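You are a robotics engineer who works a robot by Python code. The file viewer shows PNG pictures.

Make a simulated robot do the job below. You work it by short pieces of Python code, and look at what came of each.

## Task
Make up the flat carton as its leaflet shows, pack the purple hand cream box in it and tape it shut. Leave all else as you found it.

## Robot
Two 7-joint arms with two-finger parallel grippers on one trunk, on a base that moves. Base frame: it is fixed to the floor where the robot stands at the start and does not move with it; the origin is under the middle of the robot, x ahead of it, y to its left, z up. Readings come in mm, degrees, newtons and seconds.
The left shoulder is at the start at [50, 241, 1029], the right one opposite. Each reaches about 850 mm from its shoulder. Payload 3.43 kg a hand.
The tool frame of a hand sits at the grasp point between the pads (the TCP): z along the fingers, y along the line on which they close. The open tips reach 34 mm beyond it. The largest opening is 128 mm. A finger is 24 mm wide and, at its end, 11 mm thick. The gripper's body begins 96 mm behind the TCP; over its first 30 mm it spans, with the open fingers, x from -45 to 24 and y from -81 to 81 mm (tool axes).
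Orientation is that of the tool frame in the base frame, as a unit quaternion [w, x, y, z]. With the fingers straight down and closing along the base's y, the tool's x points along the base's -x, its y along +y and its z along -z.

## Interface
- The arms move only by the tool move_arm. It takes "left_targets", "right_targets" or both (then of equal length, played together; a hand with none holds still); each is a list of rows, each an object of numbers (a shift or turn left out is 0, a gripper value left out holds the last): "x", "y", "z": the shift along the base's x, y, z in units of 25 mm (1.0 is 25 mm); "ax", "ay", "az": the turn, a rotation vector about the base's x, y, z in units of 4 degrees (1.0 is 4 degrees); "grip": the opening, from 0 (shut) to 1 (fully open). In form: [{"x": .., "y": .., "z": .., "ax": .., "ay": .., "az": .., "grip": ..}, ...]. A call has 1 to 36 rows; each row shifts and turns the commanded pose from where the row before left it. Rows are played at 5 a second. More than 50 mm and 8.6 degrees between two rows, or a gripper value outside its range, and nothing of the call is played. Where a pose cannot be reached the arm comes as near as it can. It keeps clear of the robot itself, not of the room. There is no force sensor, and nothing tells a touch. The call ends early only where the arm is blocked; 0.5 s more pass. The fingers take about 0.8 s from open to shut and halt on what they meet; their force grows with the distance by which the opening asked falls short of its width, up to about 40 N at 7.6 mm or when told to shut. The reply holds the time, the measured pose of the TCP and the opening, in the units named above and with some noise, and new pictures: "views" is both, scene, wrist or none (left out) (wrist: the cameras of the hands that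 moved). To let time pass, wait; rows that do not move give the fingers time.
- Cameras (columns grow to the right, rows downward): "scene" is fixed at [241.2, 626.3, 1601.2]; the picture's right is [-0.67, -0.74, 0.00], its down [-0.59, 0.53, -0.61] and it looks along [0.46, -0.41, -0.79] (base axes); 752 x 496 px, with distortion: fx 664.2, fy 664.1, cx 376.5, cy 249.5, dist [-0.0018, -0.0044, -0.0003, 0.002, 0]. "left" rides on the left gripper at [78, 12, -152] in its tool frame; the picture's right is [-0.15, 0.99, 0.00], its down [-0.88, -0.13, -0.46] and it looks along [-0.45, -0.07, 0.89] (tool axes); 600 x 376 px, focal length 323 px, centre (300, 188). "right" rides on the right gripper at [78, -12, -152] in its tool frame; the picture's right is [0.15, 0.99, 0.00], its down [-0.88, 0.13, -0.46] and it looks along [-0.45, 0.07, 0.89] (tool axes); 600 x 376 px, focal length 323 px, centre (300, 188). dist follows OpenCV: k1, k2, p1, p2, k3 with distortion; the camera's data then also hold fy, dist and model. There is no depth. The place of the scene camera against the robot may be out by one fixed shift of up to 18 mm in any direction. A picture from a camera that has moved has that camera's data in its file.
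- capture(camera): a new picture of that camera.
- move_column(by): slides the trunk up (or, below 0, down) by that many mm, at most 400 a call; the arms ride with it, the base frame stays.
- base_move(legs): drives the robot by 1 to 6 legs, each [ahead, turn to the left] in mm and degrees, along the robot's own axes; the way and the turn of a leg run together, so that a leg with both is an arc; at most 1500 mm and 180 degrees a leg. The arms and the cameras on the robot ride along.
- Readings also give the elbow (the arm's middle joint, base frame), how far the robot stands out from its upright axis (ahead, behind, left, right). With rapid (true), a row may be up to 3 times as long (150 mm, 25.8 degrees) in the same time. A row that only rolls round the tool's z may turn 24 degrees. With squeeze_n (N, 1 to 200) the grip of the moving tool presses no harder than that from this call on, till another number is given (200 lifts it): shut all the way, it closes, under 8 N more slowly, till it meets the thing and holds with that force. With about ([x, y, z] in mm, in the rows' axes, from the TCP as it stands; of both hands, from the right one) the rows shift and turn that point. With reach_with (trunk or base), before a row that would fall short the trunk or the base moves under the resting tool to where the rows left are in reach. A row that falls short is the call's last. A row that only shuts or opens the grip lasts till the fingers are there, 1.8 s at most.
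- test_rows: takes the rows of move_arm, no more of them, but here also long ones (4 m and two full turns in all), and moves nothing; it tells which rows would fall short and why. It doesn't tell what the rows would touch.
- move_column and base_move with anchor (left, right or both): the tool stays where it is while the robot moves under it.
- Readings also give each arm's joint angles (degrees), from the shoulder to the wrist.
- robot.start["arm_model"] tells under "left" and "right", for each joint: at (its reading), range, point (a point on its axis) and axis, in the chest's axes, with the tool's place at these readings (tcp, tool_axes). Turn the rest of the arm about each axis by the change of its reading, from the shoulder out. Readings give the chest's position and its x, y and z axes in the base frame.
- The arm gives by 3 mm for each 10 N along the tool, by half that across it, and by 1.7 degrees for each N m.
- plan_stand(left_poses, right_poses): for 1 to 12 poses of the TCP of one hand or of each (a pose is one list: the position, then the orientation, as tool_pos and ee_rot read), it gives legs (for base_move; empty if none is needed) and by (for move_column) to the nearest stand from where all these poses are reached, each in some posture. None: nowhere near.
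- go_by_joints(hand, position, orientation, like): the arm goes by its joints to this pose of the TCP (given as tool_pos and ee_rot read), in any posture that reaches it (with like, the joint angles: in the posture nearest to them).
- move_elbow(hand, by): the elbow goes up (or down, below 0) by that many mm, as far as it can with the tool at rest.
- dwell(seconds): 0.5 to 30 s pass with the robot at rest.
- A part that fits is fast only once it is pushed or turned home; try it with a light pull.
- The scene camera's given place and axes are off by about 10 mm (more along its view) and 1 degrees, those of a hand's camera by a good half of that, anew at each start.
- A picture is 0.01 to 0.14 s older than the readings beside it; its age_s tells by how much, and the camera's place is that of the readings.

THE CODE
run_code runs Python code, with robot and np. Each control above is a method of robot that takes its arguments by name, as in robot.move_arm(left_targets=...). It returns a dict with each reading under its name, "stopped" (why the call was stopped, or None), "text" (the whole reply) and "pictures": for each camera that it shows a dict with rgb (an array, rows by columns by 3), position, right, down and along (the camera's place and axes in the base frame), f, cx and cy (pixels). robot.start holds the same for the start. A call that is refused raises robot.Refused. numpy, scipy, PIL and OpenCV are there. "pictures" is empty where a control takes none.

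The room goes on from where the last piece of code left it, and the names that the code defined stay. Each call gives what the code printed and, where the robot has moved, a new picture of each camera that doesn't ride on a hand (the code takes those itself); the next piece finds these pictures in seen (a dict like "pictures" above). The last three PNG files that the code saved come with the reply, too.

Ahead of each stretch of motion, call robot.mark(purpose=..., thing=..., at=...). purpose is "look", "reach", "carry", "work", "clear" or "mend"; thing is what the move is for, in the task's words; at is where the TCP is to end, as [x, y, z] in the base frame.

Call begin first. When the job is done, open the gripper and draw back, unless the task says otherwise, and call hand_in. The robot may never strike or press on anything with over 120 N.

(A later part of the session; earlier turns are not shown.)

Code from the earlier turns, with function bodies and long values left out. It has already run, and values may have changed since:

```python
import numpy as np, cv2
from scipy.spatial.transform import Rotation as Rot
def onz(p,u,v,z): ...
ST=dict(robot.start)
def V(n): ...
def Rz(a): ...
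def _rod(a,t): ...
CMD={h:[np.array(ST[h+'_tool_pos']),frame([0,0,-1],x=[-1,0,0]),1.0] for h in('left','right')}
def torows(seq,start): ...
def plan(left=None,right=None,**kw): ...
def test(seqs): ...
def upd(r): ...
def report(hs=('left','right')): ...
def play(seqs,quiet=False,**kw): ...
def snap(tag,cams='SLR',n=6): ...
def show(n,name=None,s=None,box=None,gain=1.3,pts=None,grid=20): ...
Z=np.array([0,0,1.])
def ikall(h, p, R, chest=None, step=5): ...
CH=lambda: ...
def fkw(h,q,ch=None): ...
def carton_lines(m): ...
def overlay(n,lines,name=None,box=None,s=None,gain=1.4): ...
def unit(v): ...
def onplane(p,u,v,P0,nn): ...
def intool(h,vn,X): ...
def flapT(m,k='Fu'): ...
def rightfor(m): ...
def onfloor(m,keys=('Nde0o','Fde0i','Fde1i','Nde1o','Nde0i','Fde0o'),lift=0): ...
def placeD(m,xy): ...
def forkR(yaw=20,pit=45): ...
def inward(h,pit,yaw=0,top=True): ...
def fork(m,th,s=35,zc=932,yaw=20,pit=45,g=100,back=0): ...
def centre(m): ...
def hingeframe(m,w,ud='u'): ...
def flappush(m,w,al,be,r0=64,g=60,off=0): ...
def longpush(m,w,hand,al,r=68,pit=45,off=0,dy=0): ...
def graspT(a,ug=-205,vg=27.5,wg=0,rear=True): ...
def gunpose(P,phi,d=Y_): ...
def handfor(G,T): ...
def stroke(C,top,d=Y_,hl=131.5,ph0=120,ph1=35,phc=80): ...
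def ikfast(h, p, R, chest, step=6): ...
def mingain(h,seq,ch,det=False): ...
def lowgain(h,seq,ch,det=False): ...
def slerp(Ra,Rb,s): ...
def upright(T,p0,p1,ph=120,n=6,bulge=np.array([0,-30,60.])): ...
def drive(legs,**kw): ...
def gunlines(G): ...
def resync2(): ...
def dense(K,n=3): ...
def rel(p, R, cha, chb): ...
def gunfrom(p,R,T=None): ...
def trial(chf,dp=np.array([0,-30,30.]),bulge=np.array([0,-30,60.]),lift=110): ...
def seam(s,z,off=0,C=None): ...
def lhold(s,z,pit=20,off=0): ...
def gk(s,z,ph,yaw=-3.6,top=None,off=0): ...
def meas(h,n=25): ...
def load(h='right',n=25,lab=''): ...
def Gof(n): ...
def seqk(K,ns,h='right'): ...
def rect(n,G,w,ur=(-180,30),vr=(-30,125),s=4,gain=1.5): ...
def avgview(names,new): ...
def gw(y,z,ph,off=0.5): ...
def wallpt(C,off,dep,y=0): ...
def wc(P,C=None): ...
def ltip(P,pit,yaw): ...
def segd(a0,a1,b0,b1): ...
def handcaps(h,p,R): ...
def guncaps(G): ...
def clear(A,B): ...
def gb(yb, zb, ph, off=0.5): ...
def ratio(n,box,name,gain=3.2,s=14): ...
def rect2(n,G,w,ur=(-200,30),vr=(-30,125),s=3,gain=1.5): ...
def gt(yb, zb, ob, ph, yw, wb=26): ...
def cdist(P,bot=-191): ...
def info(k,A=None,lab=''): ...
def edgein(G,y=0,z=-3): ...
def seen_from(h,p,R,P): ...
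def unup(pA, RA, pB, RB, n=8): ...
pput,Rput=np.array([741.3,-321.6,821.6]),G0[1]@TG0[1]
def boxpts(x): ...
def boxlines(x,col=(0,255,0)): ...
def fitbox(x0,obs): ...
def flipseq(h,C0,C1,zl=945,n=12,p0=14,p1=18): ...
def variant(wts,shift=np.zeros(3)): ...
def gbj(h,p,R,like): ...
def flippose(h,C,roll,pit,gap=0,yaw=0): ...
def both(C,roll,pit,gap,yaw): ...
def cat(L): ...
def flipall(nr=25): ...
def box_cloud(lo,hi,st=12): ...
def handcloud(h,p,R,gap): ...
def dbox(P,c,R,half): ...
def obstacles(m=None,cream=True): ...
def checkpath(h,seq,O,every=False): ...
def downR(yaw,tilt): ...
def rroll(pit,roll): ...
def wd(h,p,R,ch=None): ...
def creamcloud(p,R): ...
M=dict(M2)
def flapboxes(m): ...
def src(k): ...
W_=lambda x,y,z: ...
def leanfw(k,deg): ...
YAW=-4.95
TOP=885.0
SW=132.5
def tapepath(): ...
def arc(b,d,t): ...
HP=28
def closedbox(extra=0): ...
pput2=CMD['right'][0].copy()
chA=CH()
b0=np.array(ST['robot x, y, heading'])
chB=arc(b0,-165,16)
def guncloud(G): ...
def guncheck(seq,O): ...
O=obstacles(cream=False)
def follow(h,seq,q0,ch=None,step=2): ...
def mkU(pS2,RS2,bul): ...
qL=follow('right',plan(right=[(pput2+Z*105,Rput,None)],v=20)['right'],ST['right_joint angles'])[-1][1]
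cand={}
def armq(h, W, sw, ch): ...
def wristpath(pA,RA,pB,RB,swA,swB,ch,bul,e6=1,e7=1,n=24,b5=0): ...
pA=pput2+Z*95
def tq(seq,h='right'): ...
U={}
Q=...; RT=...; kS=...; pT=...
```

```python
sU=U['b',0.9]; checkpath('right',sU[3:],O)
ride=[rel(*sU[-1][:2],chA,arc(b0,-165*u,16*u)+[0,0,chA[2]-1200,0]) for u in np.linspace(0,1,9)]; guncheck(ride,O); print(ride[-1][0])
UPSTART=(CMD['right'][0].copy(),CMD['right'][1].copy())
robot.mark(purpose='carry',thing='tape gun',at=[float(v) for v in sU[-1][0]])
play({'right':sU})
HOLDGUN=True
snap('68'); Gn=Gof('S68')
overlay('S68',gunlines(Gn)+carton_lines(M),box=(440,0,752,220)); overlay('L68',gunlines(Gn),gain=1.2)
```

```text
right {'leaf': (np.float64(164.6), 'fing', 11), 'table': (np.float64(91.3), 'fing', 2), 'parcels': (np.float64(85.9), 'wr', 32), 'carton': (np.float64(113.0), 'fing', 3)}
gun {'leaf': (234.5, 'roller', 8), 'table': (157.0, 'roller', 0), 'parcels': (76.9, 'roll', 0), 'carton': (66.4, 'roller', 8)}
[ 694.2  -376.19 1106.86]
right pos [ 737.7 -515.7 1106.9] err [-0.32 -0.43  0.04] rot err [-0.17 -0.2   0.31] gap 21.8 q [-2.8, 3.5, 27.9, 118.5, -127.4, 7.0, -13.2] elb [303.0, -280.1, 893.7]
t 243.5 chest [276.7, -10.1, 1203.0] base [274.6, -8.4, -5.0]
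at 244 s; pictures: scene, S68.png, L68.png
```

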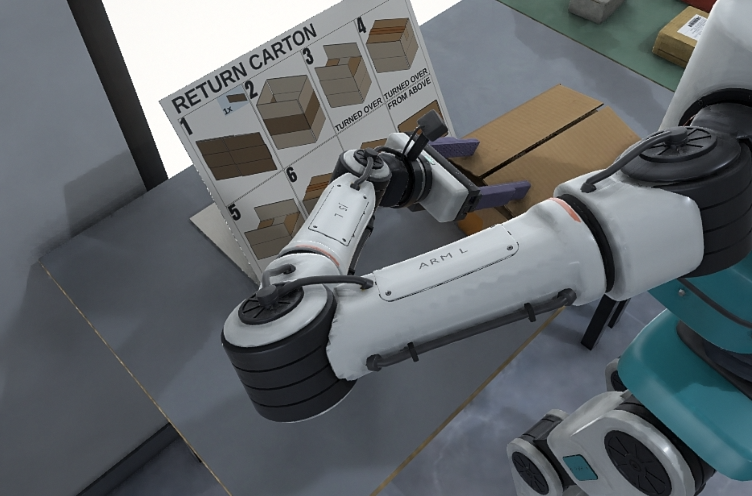

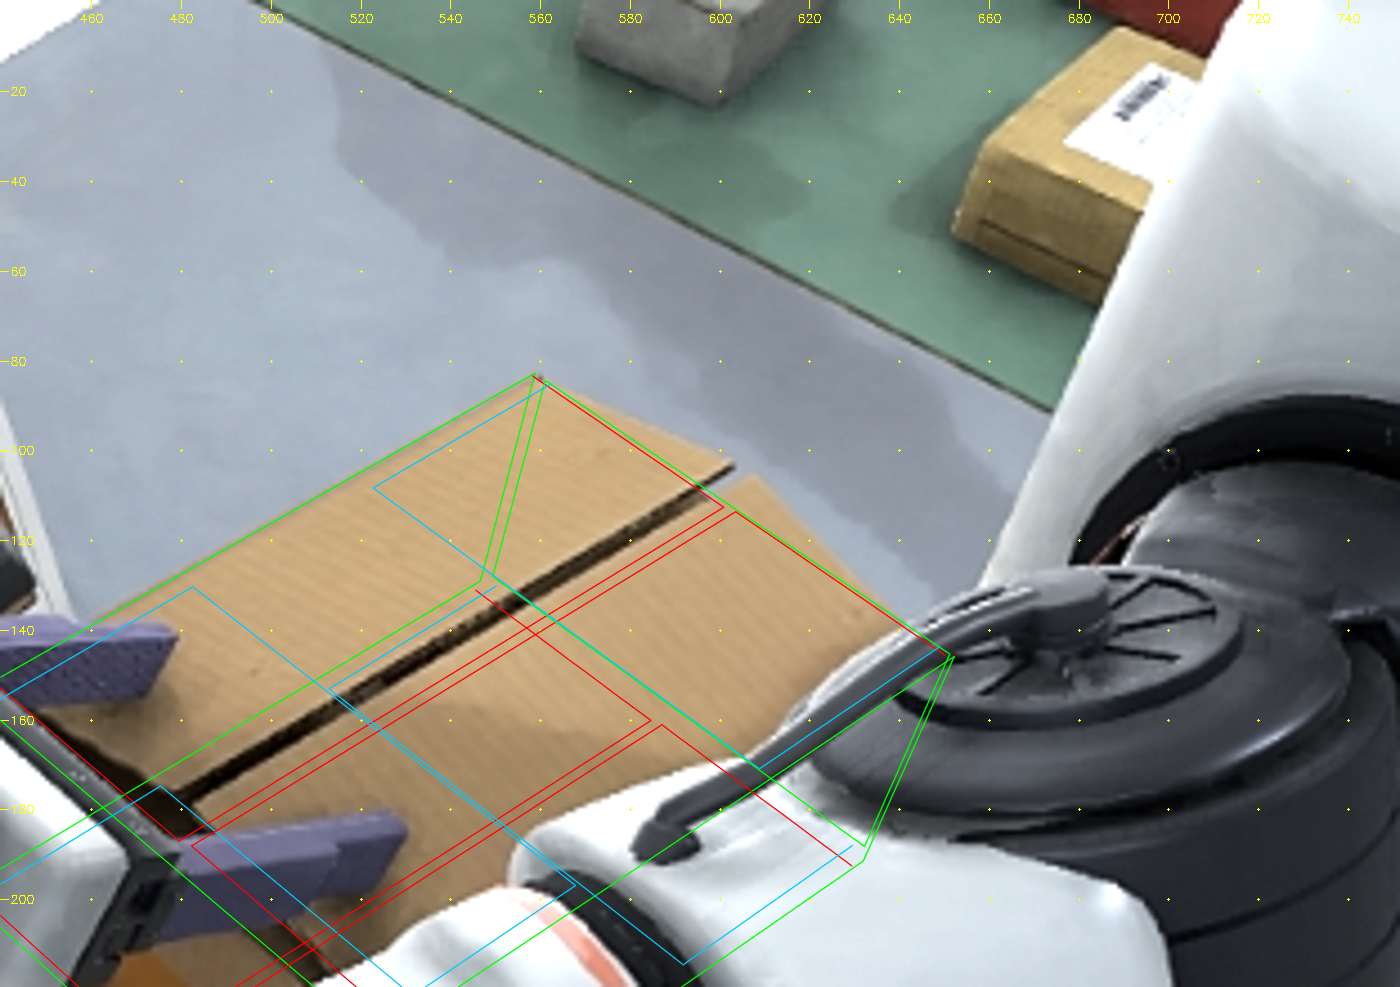

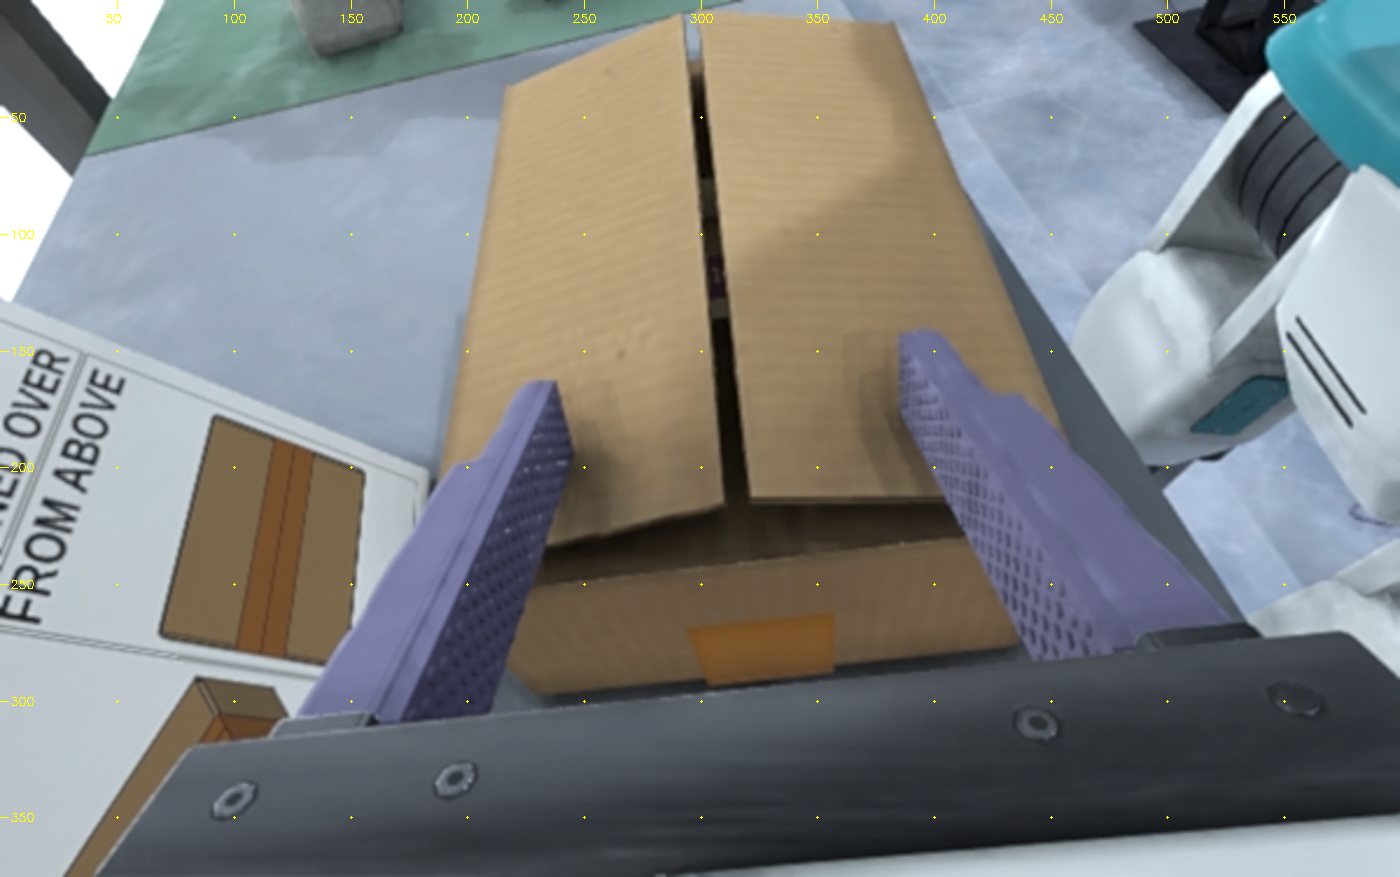

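```python
pR,RR=CMD['right'][:2]; chA=CH()
for sw,q,E,mg in ikall('right',pR,RR,chA,4):
    if -20<=sw<=110 and (sw%12==0 or -8<sw<30) and q[1]<90: print(sw,q.round(),E.round(),round(mg))
chB=arc(np.array(ST['robot x, y, heading']),-165,16); chB[2]=chA[2]
for nm,k in (('pre',gk(-SW-12-22,-45,120,yaw=YAW)),('mid',gk(0,10,94,yaw=YAW))):
    print(nm)
    for sw,q,E,mg in ikall('right',k[0],k[1],chB,15):
        if -20<=sw<=110 and q[1]<90: print(sw,q.round(),E.round(),round(mg))
```

```text
-12 [  5.  -9.  37. 119.  70. -21. 140.] [ 351. -222.  897.] 14
-12 [   5.   -9.   37.  119. -110.   21.  -40.] [ 351. -222.  897.] 14
-4 [  1.  -3.  33. 119.  66. -14. 148.] [ 328. -249.  893.] 20
-4 [   1.   -3.   33.  119. -114.   14.  -32.] [ 328. -249.  893.] 20
0 [ -1.  -0.  30. 119.  61. -11. 156.] [ 318. -263.  893.] 16
0 [  -1.   -0.   30.  119. -119.   11.  -24.] [ 318. -263.  893.] 23
4 [ -2.   2.  28. 119.  51.  -8. 168.] [ 308. -278.  893.] 4
4 [  -2.    2.   28.  119. -129.    8.  -12.] [ 308. -278.  893.] 25
8 [  -4.    6.   26.  119.   30.   -6. -170.] [ 298. -293.  895.] 2
8 [  -4.    6.   26.  119. -150.    6.   10.] [ 298. -293.  895.] 14
12 [  -6.    9.   24.  119.   -6.   -5. -132.] [ 290. -308.  897.] 25
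16 [ -7.  12.  23. 119. -38.  -6. -97.] [ 282. -323.  901.] 25
16 [ -7.  12.  23. 119. 142.   6.  83.] [ 282. -323.  901.] 22
20 [ -8.  15.  21. 119. -54.  -9. -79.] [ 274. -338.  906.] 25
20 [ -8.  15.  21. 119. 126.   9. 101.] [ 274. -338.  906.] 25
24 [ -9.  18.  19. 119. -63. -12. -68.] [ 268. -354.  911.] 25
24 [ -9.  18.  19. 119. 117.  12. 112.] [ 268. -354.  911.] 25
28 [-10.  21.  17. 119. -67. -15. -62.] [ 262. -369.  918.] 25
28 [-10.  21.  17. 119. 113.  15. 118.] [ 262. -369.  918.] 25
36 [-12.  28.  14. 119. -71. -21. -54.] [ 253. -399.  933.] 25
36 [-12.  28.  14. 119. 109.  21. 126.] [ 253. -399.  933.] 25
48 [-15.  38.   9. 119. -72. -31. -46.] [ 246. -442.  963.] 25
48 [-15.  38.   9. 119. 108.  31. 134.] [ 246. -442.  963.] 25
60 [-16.  48.   3. 119. -71. -41. -40.] [ 246. -481.  999.] 25
60 [-16.  48.   3. 119. 109.  41. 140.] [ 246. -481.  999.] 25
72 [-16.  58.  -3. 119. -68. -51. -35.] [ 255. -514. 1039.] 25
72 [-16.  58.  -3. 119. 112.  51. 145.] [ 255. -514. 1039.] 25
84 [-14.  68. -12. 119. -65. -61. -30.] [ 272. -539. 1083.] 25
84 [-14.  68. -12. 119. 115.  61. 150.] [ 272. -539. 1083.] 22
96 [ -1.  78. -30. 119. -62. -70. -25.] [ 295. -556. 1127.] 25
96 [ -1.  78. -30. 119. 118.  70. 155.] [ 295. -556. 1127.] 17
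108 [ 55.  83. -92. 119. -57. -79. -20.] [ 324. -563. 1171.] 25
108 [ 55.  83. -92. 119. 123.  79. 160.] [ 324. -563. 1171.] 12
pre
-15 [ -22.  -21.   26.  119.  -14.   22. -141.] [  94. -163.  925.] 2
0 [ -27.   -9.   17.  119. -156.  -24.    5.] [  77. -226.  921.] 8
15 [ -30.    4.    9.  119. -128.  -32.  -17.] [  76. -292.  925.] 25
15 [-30.   4.   9. 119.  52.  32. 163.] [  76. -292.  925.] 9
30 [ -31.   16.    1.  119. -112.  -43.  -28.] [  89. -356.  938.] 25
30 [-31.  16.   1. 119.  68.  43. 152.] [  89. -356.  938.] 20
45 [ -30.   29.   -7.  119. -102.  -56.  -33.] [ 116. -413.  958.] 25
45 [-30.  29.  -7. 119.  78.  56. 147.] [ 116. -413.  958.] 25
60 [-27.  42. -17. 119. -94. -69. -35.] [ 156. -459.  984.] 25
60 [-27.  42. -17. 119.  86.  69. 145.] [ 156. -459.  984.] 25
75 [-19.  53. -31. 119. -86. -82. -35.] [ 205. -491. 1014.] 25
75 [-19.  53. -31. 119.  94.  82. 145.] [ 205. -491. 1014.] 25
90 [ -3.  63. -52. 119. -79. -95. -33.] [ 260. -507. 1047.] 20
90 [ -3.  63. -52. 119. 101.  95. 147.] [ 260. -507. 1047.] 20
105 [  25.   68.  -86.  119.  -71. -108.  -30.] [ 317. -507. 1080.] 7
105 [ 25.  68. -86. 119. 109. 108. 150.] [ 317. -507. 1080.] 7
mid
-15 [ -13.   -7.  -25.  121. -118.  -33.  -86.] [ 145. -210.  900.] 16
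-15 [-13.  -7. -25. 121.  62.  33.  94.] [ 145. -210.  900.] 16
0 [  -7.    5.  -33.  121. -105.  -46.  -93.] [ 187. -262.  893.] 23
0 [ -7.   5. -33. 121.  75.  46.  87.] [ 187. -262.  893.] 23
15 [  1.  15. -42. 121. -96. -59. -96.] [ 237. -306.  900.] 23
15 [  1.  15. -42. 121.  84.  59.  84.] [ 237. -306.  900.] 23
30 [ 11.  24. -53. 121. -89. -72. -97.] [ 291. -339.  920.] 23
30 [ 11.  24. -53. 121.  91.  72.  83.] [ 291. -339.  920.] 23
45 [ 23.  30. -66. 121. -82. -85. -96.] [ 346. -359.  951.] 23
45 [ 23.  30. -66. 121.  98.  85.  84.] [ 346. -359.  951.] 23
60 [ 38.  34. -82. 121. -75. -98. -93.] [ 399. -365.  992.] 17
60 [ 38.  34. -82. 121. 105.  98.  87.] [ 399. -365.  992.] 17
75 [  53.   34.  -98.  121.  -66. -111.  -88.] [ 445. -356. 1040.] 4
75 [ 53.  34. -98. 121. 114. 111.  92.] [ 445. -356. 1040.] 4
at 244 s; pictures: none, as the robot has not moved
```

```python
for l,(u,v) in dict(standA=(487,12),standB=(528,47),cable=(583,222)).items(): print(l,onz(V('L68'),u,v,5).round())
for l,(n,u,v) in dict(c1=('L64',444,2),c2=('L64',456,44),c3=('L65',545,0),c4=('L65',525,60),c5=('L65',529,80)).items(): print(l,onz(V(n),u,v,3).round())
print(robot.start.get('stands out'),ST['stands out'])
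for n in ('L19','L14'): show(n,gain=1.2,s=1.6)
```

```text
standA [ -545. -1512.     5.]
standB [ -570. -1143.     5.]
cable [-234. -213.    5.]
c1 [-242. -620.    3.]
c2 [-259. -458.    3.]
c3 [-425. -927.    3.]
c4 [-254. -681.    3.]
c5 [-236. -596.    3.]
[423.0, 280.0, 587.0, 339.0] [542.0, 280.0, 592.0, 499.0]
at 244 s; pictures: L19.png, L14.png
```

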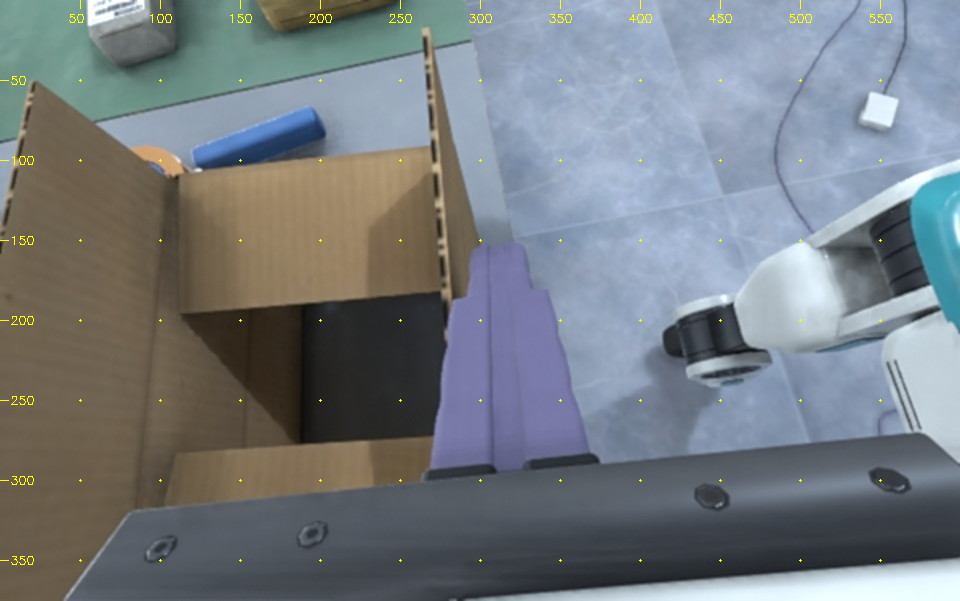

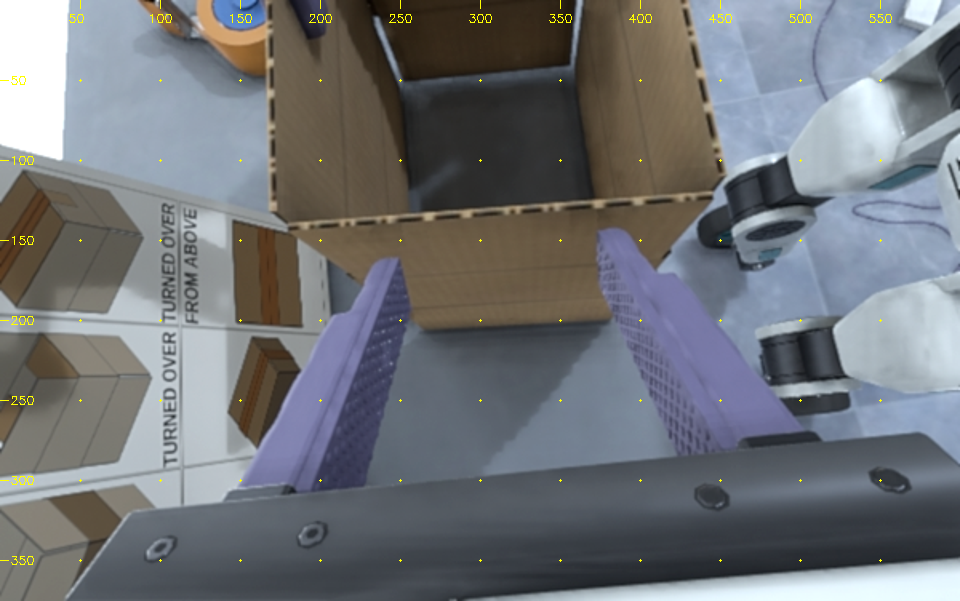

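```python
pl0,Rl0=meas('left',20); offL=(CMD['left'][0]-pl0).copy()
robot.mark(purpose='carry',thing='tape gun',at=[694.,-376.,1107.])
drive([[-165,16]],anchor='left')
pl1,Rl1=meas('left',25); pr1,Rr1=meas('right',25)
print('left moved',(pl1-pl0).round(1),np.degrees(Rot.from_matrix(Rl1@Rl0.T).as_rotvec()).round(2),'right vs CMD',(pr1-CMD['right'][0]).round(1),np.degrees(Rot.from_matrix(Rr1@CMD['right'][1].T).as_rotvec()).round(2))
snap('69'); Gn=Gof('S69')
overlay('S69',gunlines(Gn)+carton_lines(M),box=(400,0,752,300)); overlay('L69',gunlines(Gn)+carton_lines(M),gain=1.2)
```

```text
stopped: None base [106.9, -18.7, 11.0]
left pos [631.8  81.2 920. ] err [-0.33 -0.42  3.94] rot err [-0.69 -0.2  -0.3 ] gap 92.5 q [69.9, 21.1, -85.0, 51.2, -37.8, 70.7, -95.8] elb [373.2, 373.0, 1101.5]
right pos [ 692.6 -378.5 1107.7] err [ 0.52 -0.3   0.84] rot err [0.06 0.25 0.01] gap 21.8 q [-2.9, 3.4, 27.9, 118.9, -132.7, 7.4, -8.0] elb [213.7, -270.9, 895.7]
t 247.7 chest [109.1, -18.1, 1205.4] base [106.9, -18.7, 11.0]
left moved [ 0.7 -1.3  0.3] [-0.26  0.09 -0.16] right vs CMD [ 0.9 -1.1 -0.5] [0.12 0.14 0.04]
at 248 s; pictures: scene, S69.png, L69.png
```

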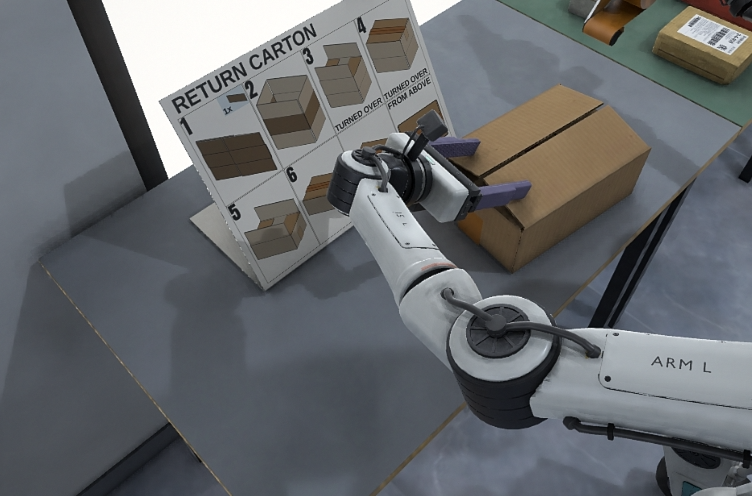

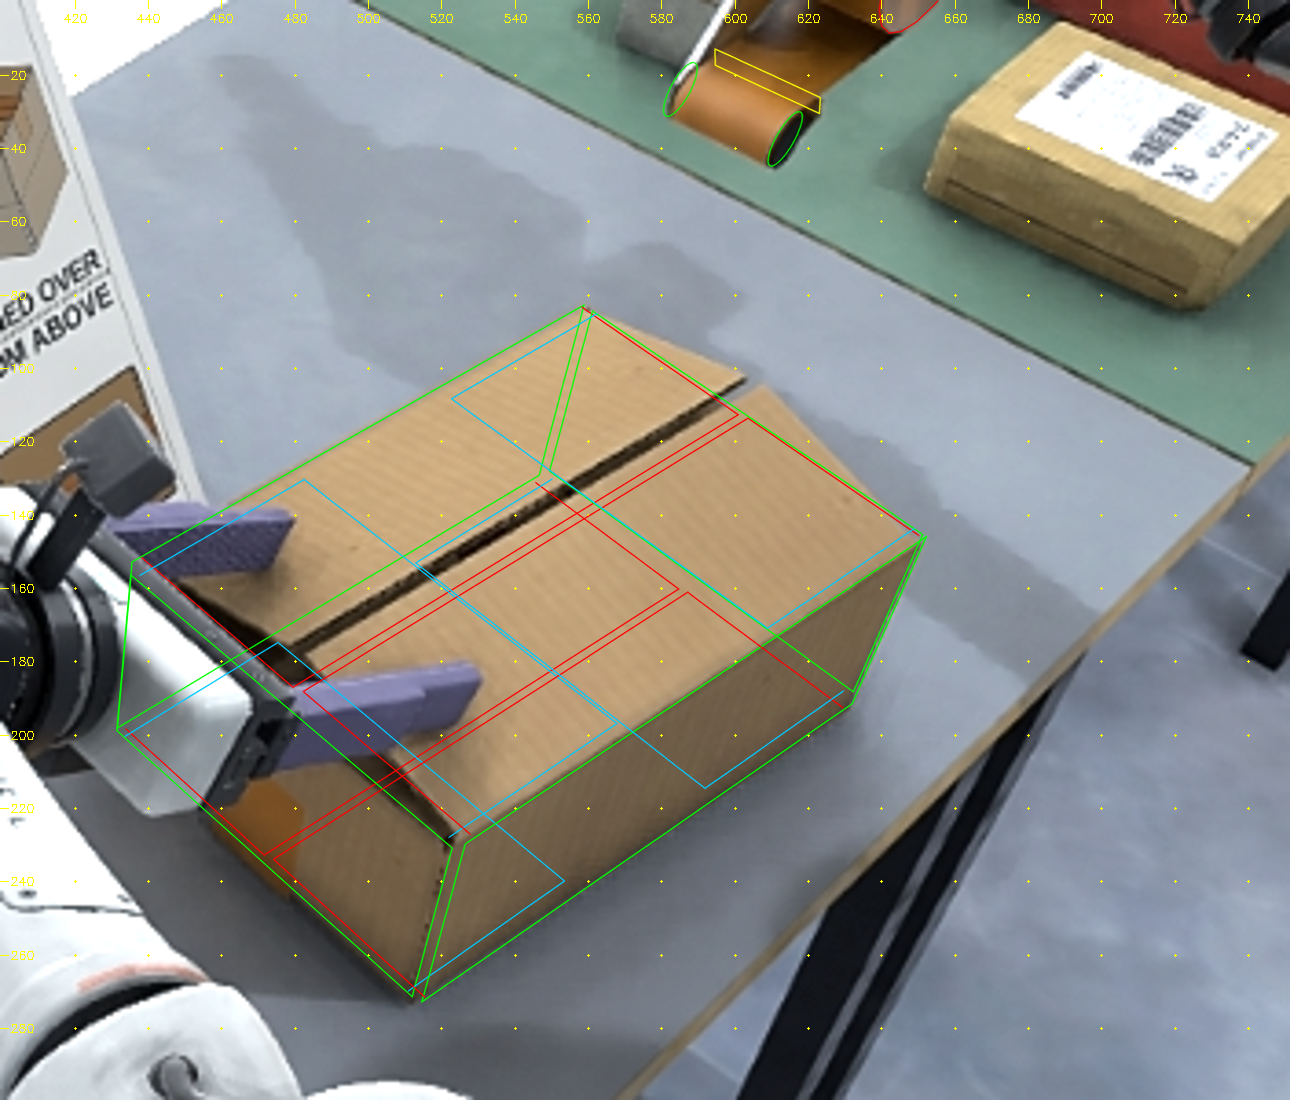

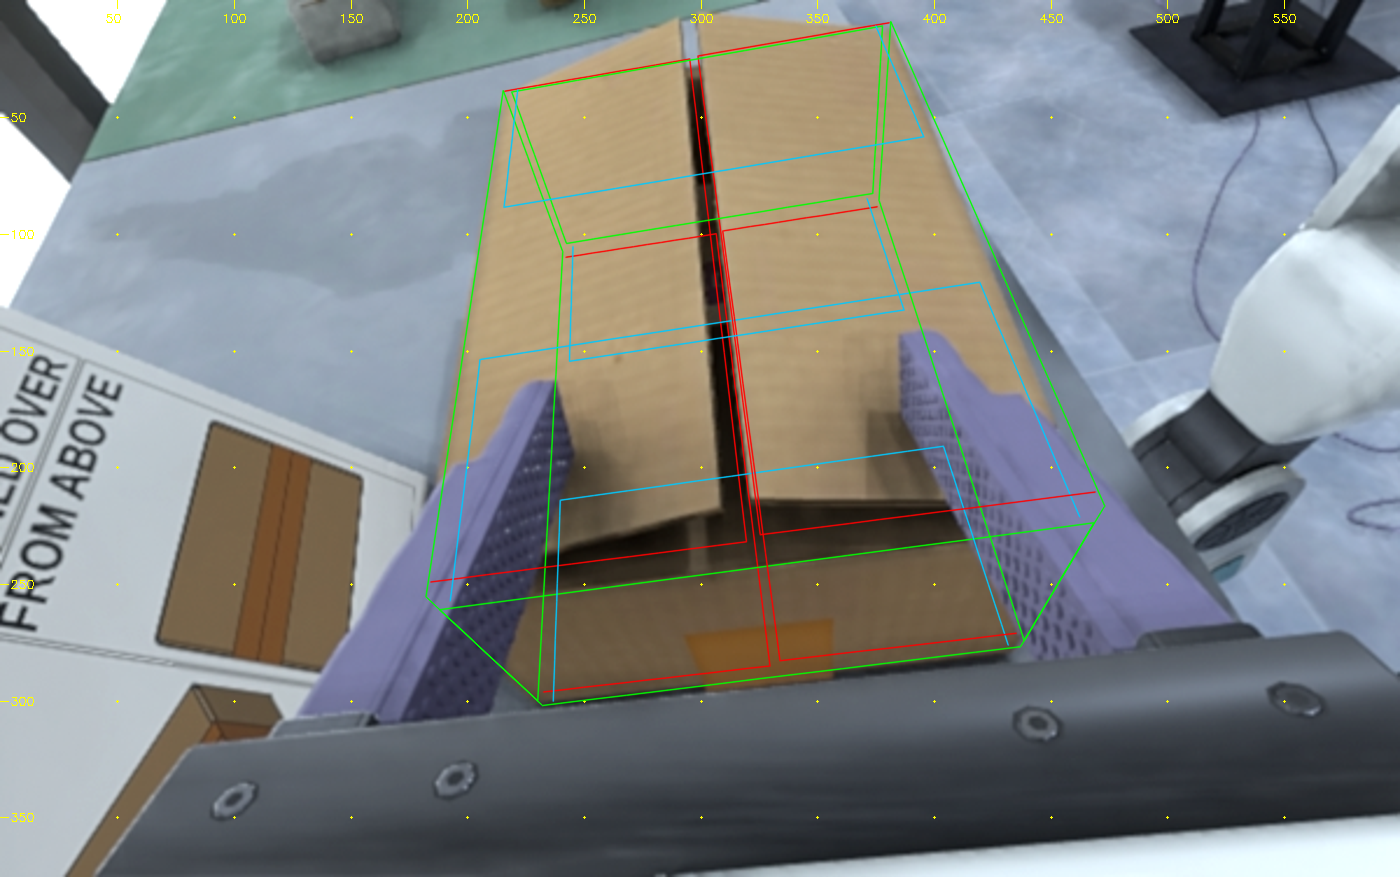

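```python
CMD['right'][0]=pr1; CMD['right'][1]=Rr1
HOLDGUN=False
kpre=gk(-SW-12-22,-48,120,yaw=YAW,off=0.5); knear=gk(-SW-12-5,-50,120,yaw=YAW,off=0.5)
G1=gunfrom(*CMD['right'][:2]); print(wc(G1[0])+[SW,0,0])
kmid=gk(-SW-12-55,12,120,yaw=YAW+3,off=30)
sA=plan(right=[kmid,kpre,knear],v=20,w=5)['right']
O=obstacles(cream=False); O['carton']=closedbox(20); O.pop('gun')
guncheck(sA,O); checkpath('right',sA,O); print(len(sA),tq(sA))
full=sA[::2]+[[k[0],k[1],0.] for k in dense([(k[0],k[1]) for k in tapepath()[2:]],2)]
print(len(full)); test({'right':full})
```

```text
[-199.4   93.5   64.8]
gun {'leaf': (205.8, 'roller', 11), 'table': (42.0, 'roller', 11), 'parcels': (86.4, 'roll', 7), 'carton': (5.0, 'roller', 11)}
right {'leaf': (np.float64(347.2), 'body', 11), 'table': (np.float64(78.5), 'body', 11), 'parcels': (np.float64(87.4), 'body', 7), 'carton': (np.float64(53.6), 'body', 11)}
12 every row is in reach
33
TEST 33 rows: right hand would fall short: row 15, 25, 26, 27, 28, 29 (row 15: the arm would meet the robot's body; short by 48.0 mm and 5.0 degrees; another posture of the arm reaches the last pose; with reach_with the robot looks for a place from which the rows are in reach)
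at 248 s; pictures: scene
```

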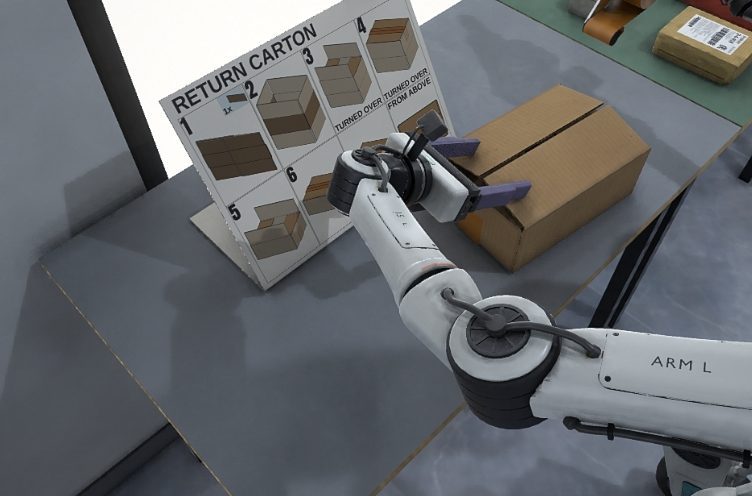

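```python
sA=plan(right=[kmid,kpre],v=20,w=5)['right']
kh=lhold(100,TOP-11,pit=HP); kh=(np.r_[CMD['left'][0][:2],kh[0][2]],CMD['left'][1],None)
sLh=plan(left=[kh],n=len(sA))['left']
r=test({'left':sLh,'right':sA})
if 'every row is in reach' in r['text']:
    robot.mark(purpose='carry',thing='tape gun',at=[float(v) for v in kpre[0]])
    play({'left':sLh,'right':sA}); load('left'); load('right')
```

```text
TEST 11 rows: every row is in reach
left pos [633.8  81.8 913.4] err [ 1.67  0.18 12.84] rot err [-1.79 -0.27 -0.04] gap 91.9 q [68.6, 20.1, -84.3, 48.7, -37.4, 71.5, -97.9] elb [371.5, 364.4, 1095.3]
right pos [ 582.7 -335.1  993.3] err [ 0.32  0.69 -0.56] rot err [-0.06 -0.19  0.17] gap 21.8 q [-28.2, -1.9, 11.8, 117.9, -140.2, -28.5, -7.3] elb [77.6, -265.8, 921.1]
t 251.0 chest [108.7, -18.0, 1205.6] base [106.9, -18.7, 11.0]
 left dp [ 1.1  0.7 13.6] drot [-1.72 -0.28 -0.13]
 right dp [ 0.8  0.3 -1.3] drot [ 0.02 -0.26  0.09] roller s -166.0 off 1.8 z 835.8 (moved [ 1.3  0.4 -1.2]) phi 120.0
at 251 s; pictures: scene
```

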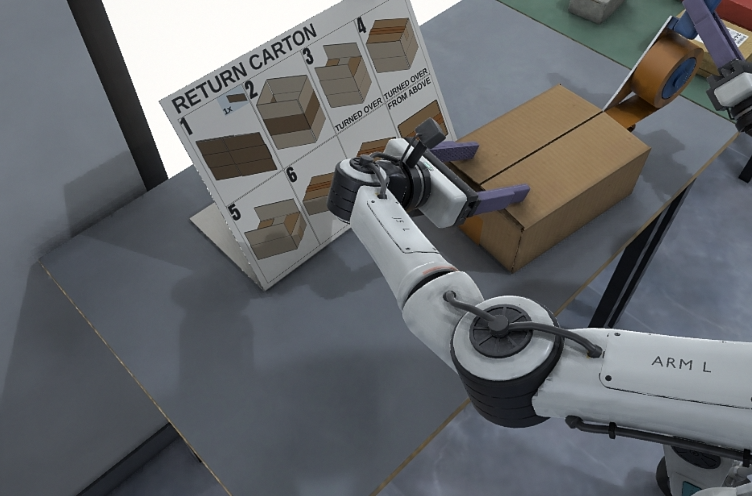

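```python
robot.mark(purpose='carry',thing='tape gun',at=[float(v) for v in kpre[0]])
r=robot.move_elbow(hand='right',by=100); upd(r); print(r['stopped']); report(['right']); load('right')
full=[[knear[0],knear[1],0.]]+[[k[0],k[1],0.] for k in dense([(k[0],k[1]) for k in tapepath()[2:]],2)]
print(len(full)); test({'right':full})
snap('70'); Gn=Gof('S70')
overlay('S70',gunlines(Gn)+carton_lines(M),box=(420,0,752,280)); overlay('L70',gunlines(Gn)+carton_lines(M),gain=1.2); show('R70',gain=1.2)
```

```text
None
right pos [ 582.7 -335.3  993.3] err [ 0.32  0.49 -0.56] rot err [ 0.04 -0.18  0.12] gap 21.8 q [-15.8, 54.6, -35.1, 118.1, -85.5, -84.3, -34.1] elb [214.9, -493.0, 1019.7]
t 253.1 chest [108.7, -18.0, 1205.2] base [106.9, -18.7, 11.0]
 right dp [ 0.8  0.2 -1.3] drot [ 0.05 -0.19  0.07] roller s -166.0 off 1.6 z 835.9 (moved [ 1.1  0.4 -1.1]) phi 120.1
28
TEST 28 rows: right hand would fall short: row 21, 22, 23, 24, 28 (row 21: the arm would meet the other arm; short by 13.0 mm and 0.0 degrees; another posture of the arm reaches the last pose; with reach_with the robot looks for a place from which the rows are in reach)
at 253 s; pictures: scene, S70.png, L70.png, R70.png
```

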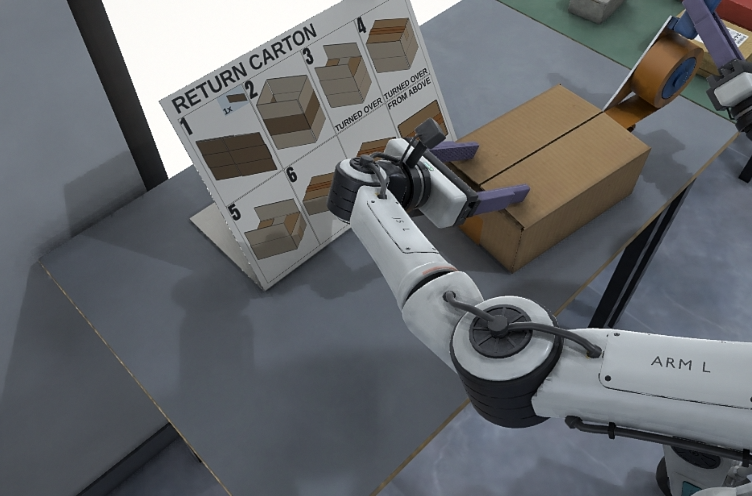

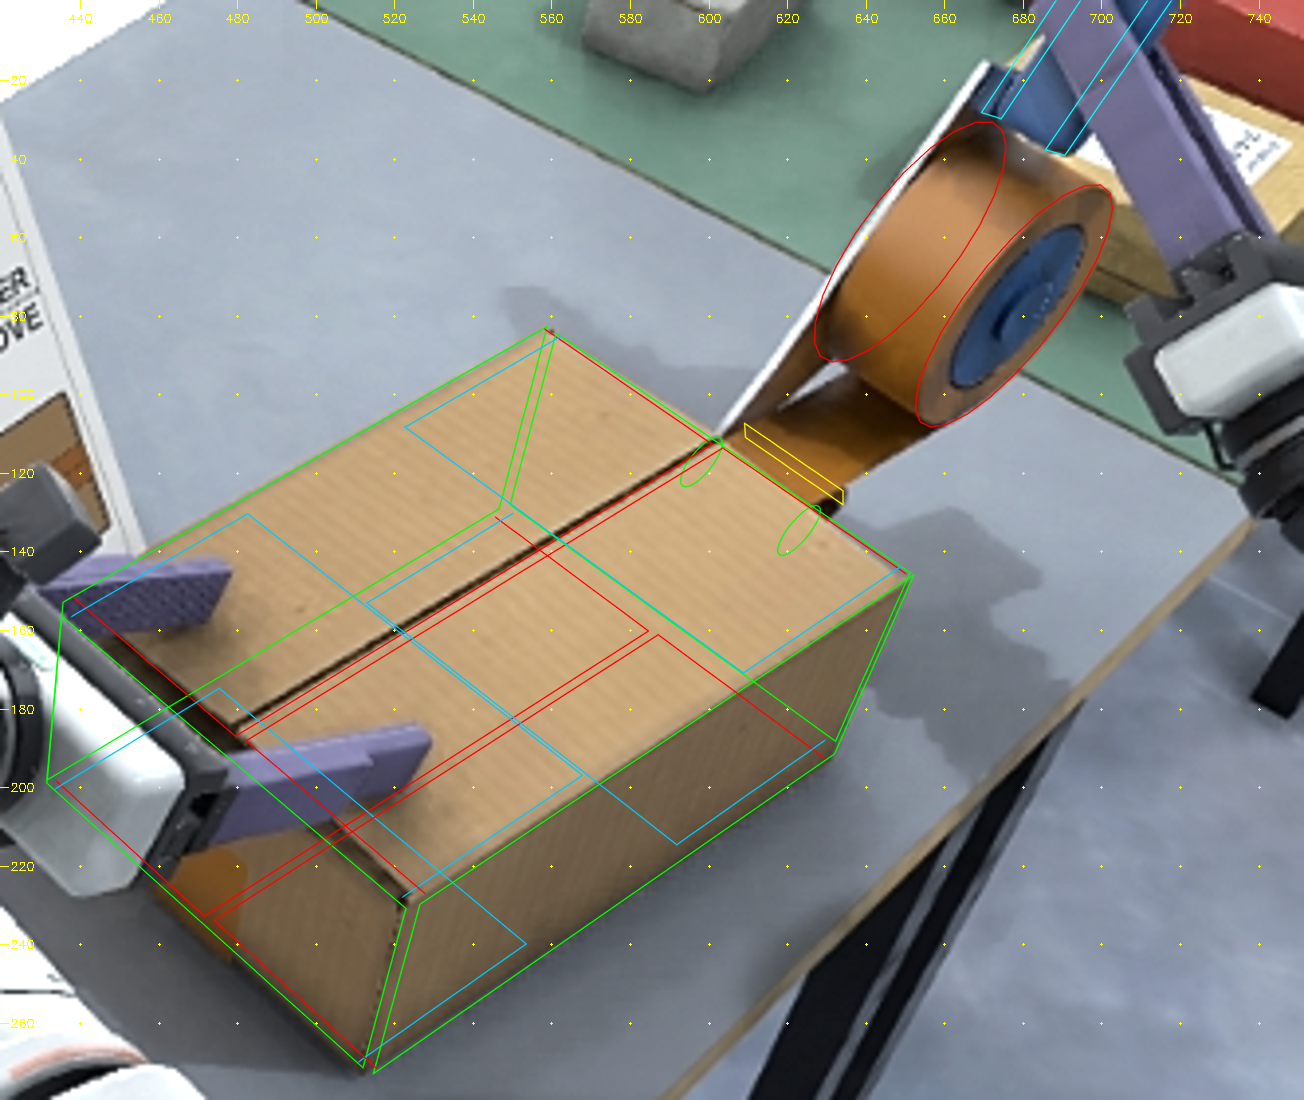

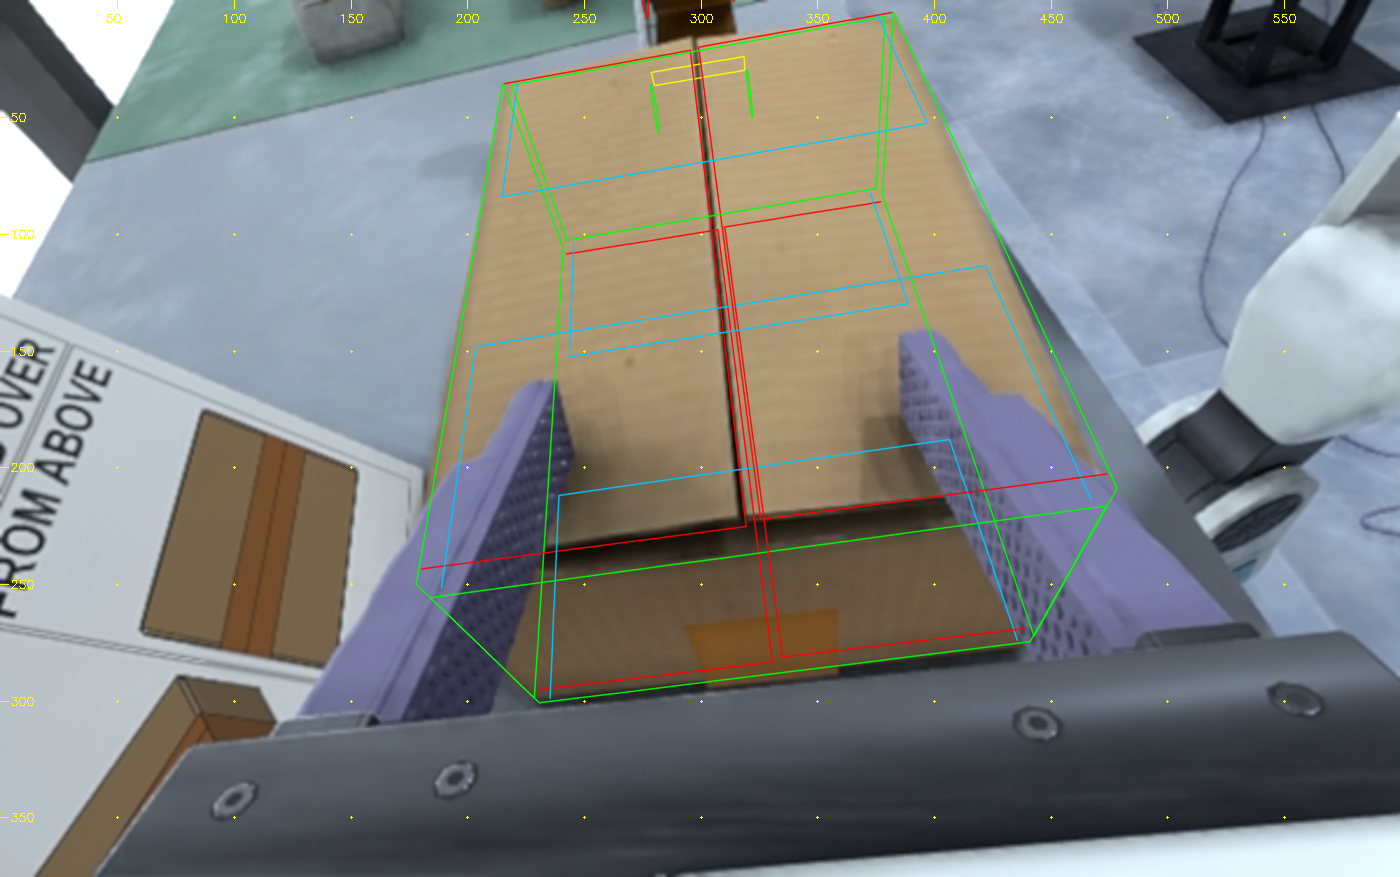

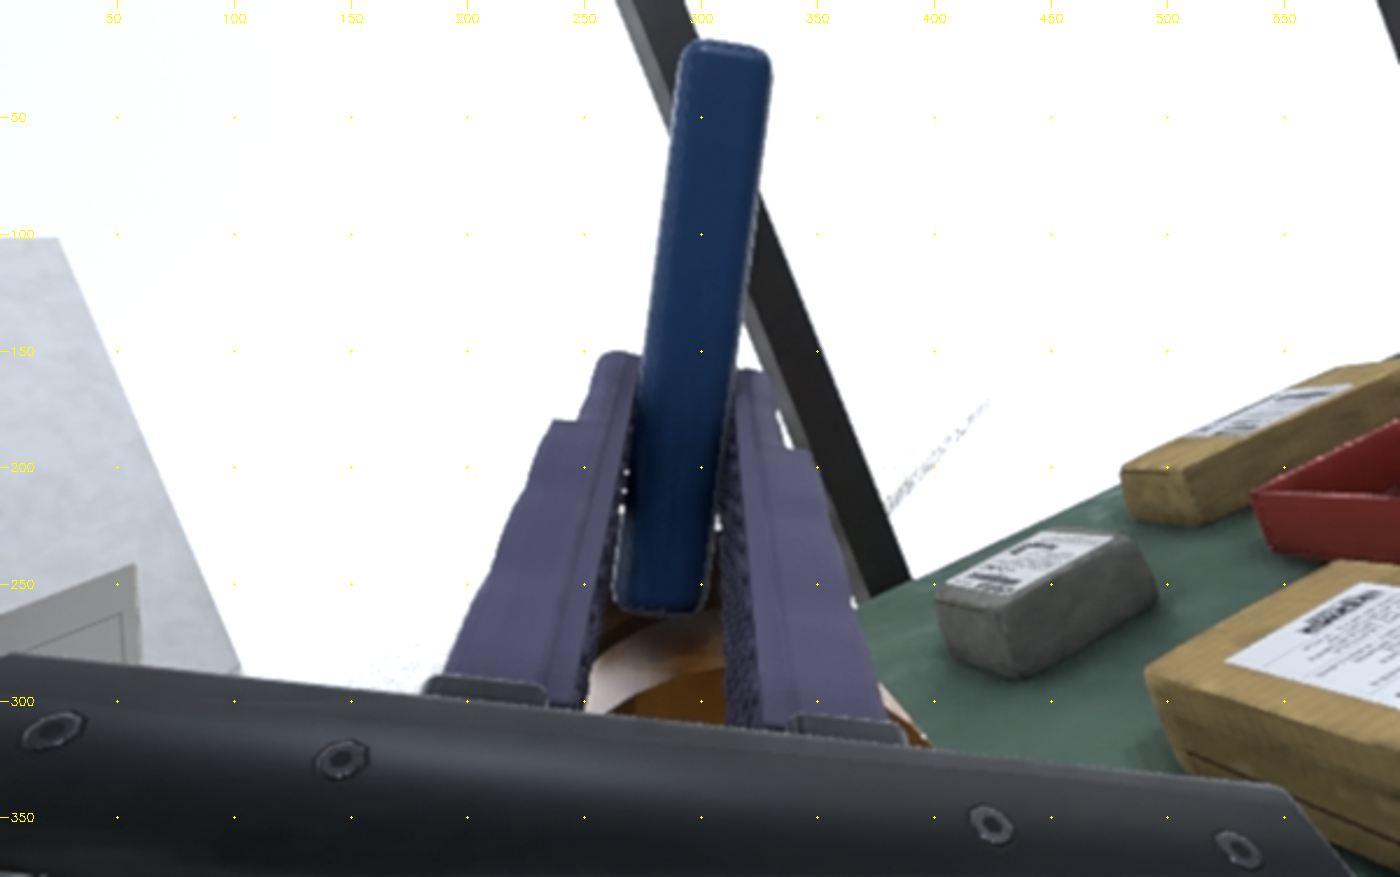

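```python
HOLDGUN=True
OF=-0.8   # the roller reads 1.1 mm beyond its command across the seam
KR=[gk(-152,-49,120,yaw=YAW,off=OF),gk(-145,-49,120,yaw=YAW,off=OF),gk(-140.3,-49,120,yaw=YAW,off=OF)]
sr=seqk(KR,[2,1,1]); sl=[[CMD['left'][0]-Z*1.5*min(1,(i+1)/2),CMD['left'][1],CMD['left'][2]] for i in range(4)]
robot.mark(purpose='work',thing='tape gun on the carton end wall',at=[float(v) for v in KR[-1][0]])
play({'left':sl,'right':sr},quiet=True)
load('right',n=40); load('left')
snap('71'); Gn=Gof('S71')
overlay('S71',gunlines(Gn)+carton_lines(M),box=(560,0,752,150))
```

```text
right dp [ 0.9 -1.2  0.3] drot [-0.44 -0.26  0.1 ] roller s -142.6 off 0.8 z 835.4 (moved [ 1.4 -2.4 -0.6]) phi 119.6
 left dp [ 1.1  0.3 13. ] drot [-1.71 -0.3  -0.13]
at 254 s; pictures: scene, S71.png
```

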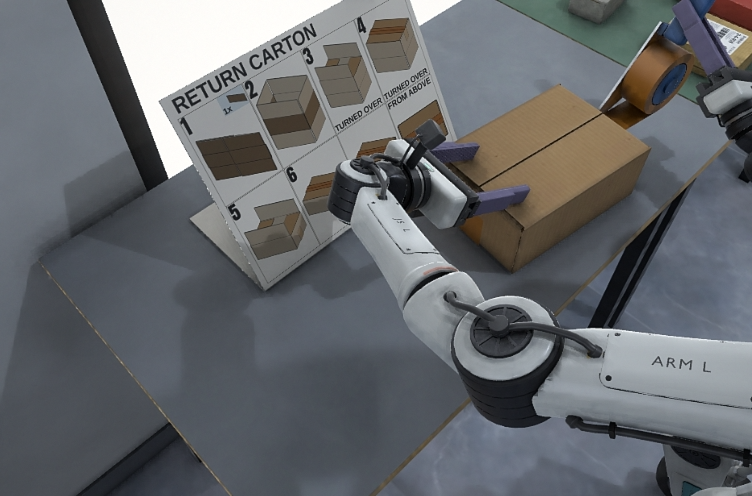

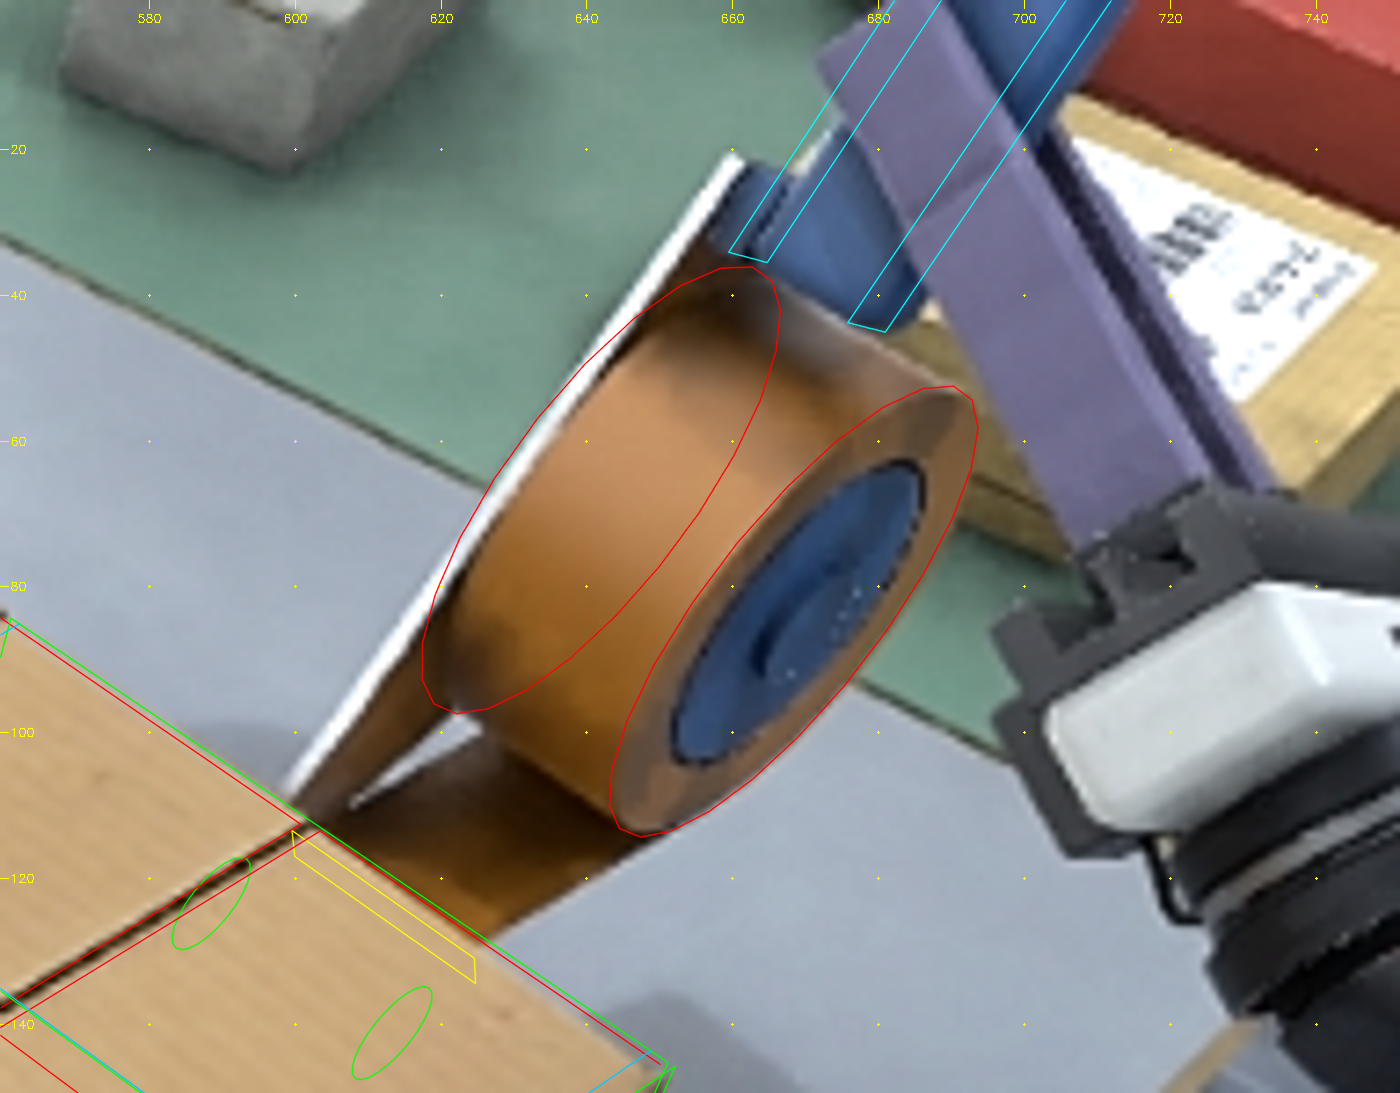

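```python
play({'right':seqk([gk(-137.0,-49,120,yaw=YAW,off=OF)],[1])},quiet=True)
p,R=load('right',n=40)
dr=np.degrees(Rot.from_matrix(R@CMD['right'][1].T).as_rotvec())[0]
if -1.6<dr<-0.8:
    KR=[gk(-137.0,-45,120,yaw=YAW,off=OF),gk(-137.0,-10,119,yaw=YAW,off=OF)]
    robot.mark(purpose='work',thing='tape gun up the end wall',at=[float(v) for v in KR[-1][0]])
    play({'right':seqk(KR,[1,4])},quiet=True)
    load('right',n=40); load('left')
    snap('72'); Gn=Gof('S72')
    overlay('S72',gunlines(Gn),box=(570,40,700,150),gain=1.5); overlay('L72',gunlines(Gn),box=(240,0,370,70),gain=1.5)
```

```text
right dp [ 0.3 -1.9  1.3] drot [-1.21  0.1  -0.12] roller s -142.2 off -0.0 z 834.6 (moved [ 0.3 -5.3 -1.4]) phi 118.8
 right dp [ 0.6 -2.2 -2.6] drot [-1.12  0.13  0.12] roller s -142.2 off -0.4 z 869.9 (moved [-0.1 -5.2 -5.1]) phi 117.9
 left dp [ 1.   0.2 12.8] drot [-1.71 -0.31 -0.13]
at 256 s; pictures: scene, S72.png, L72.png
```

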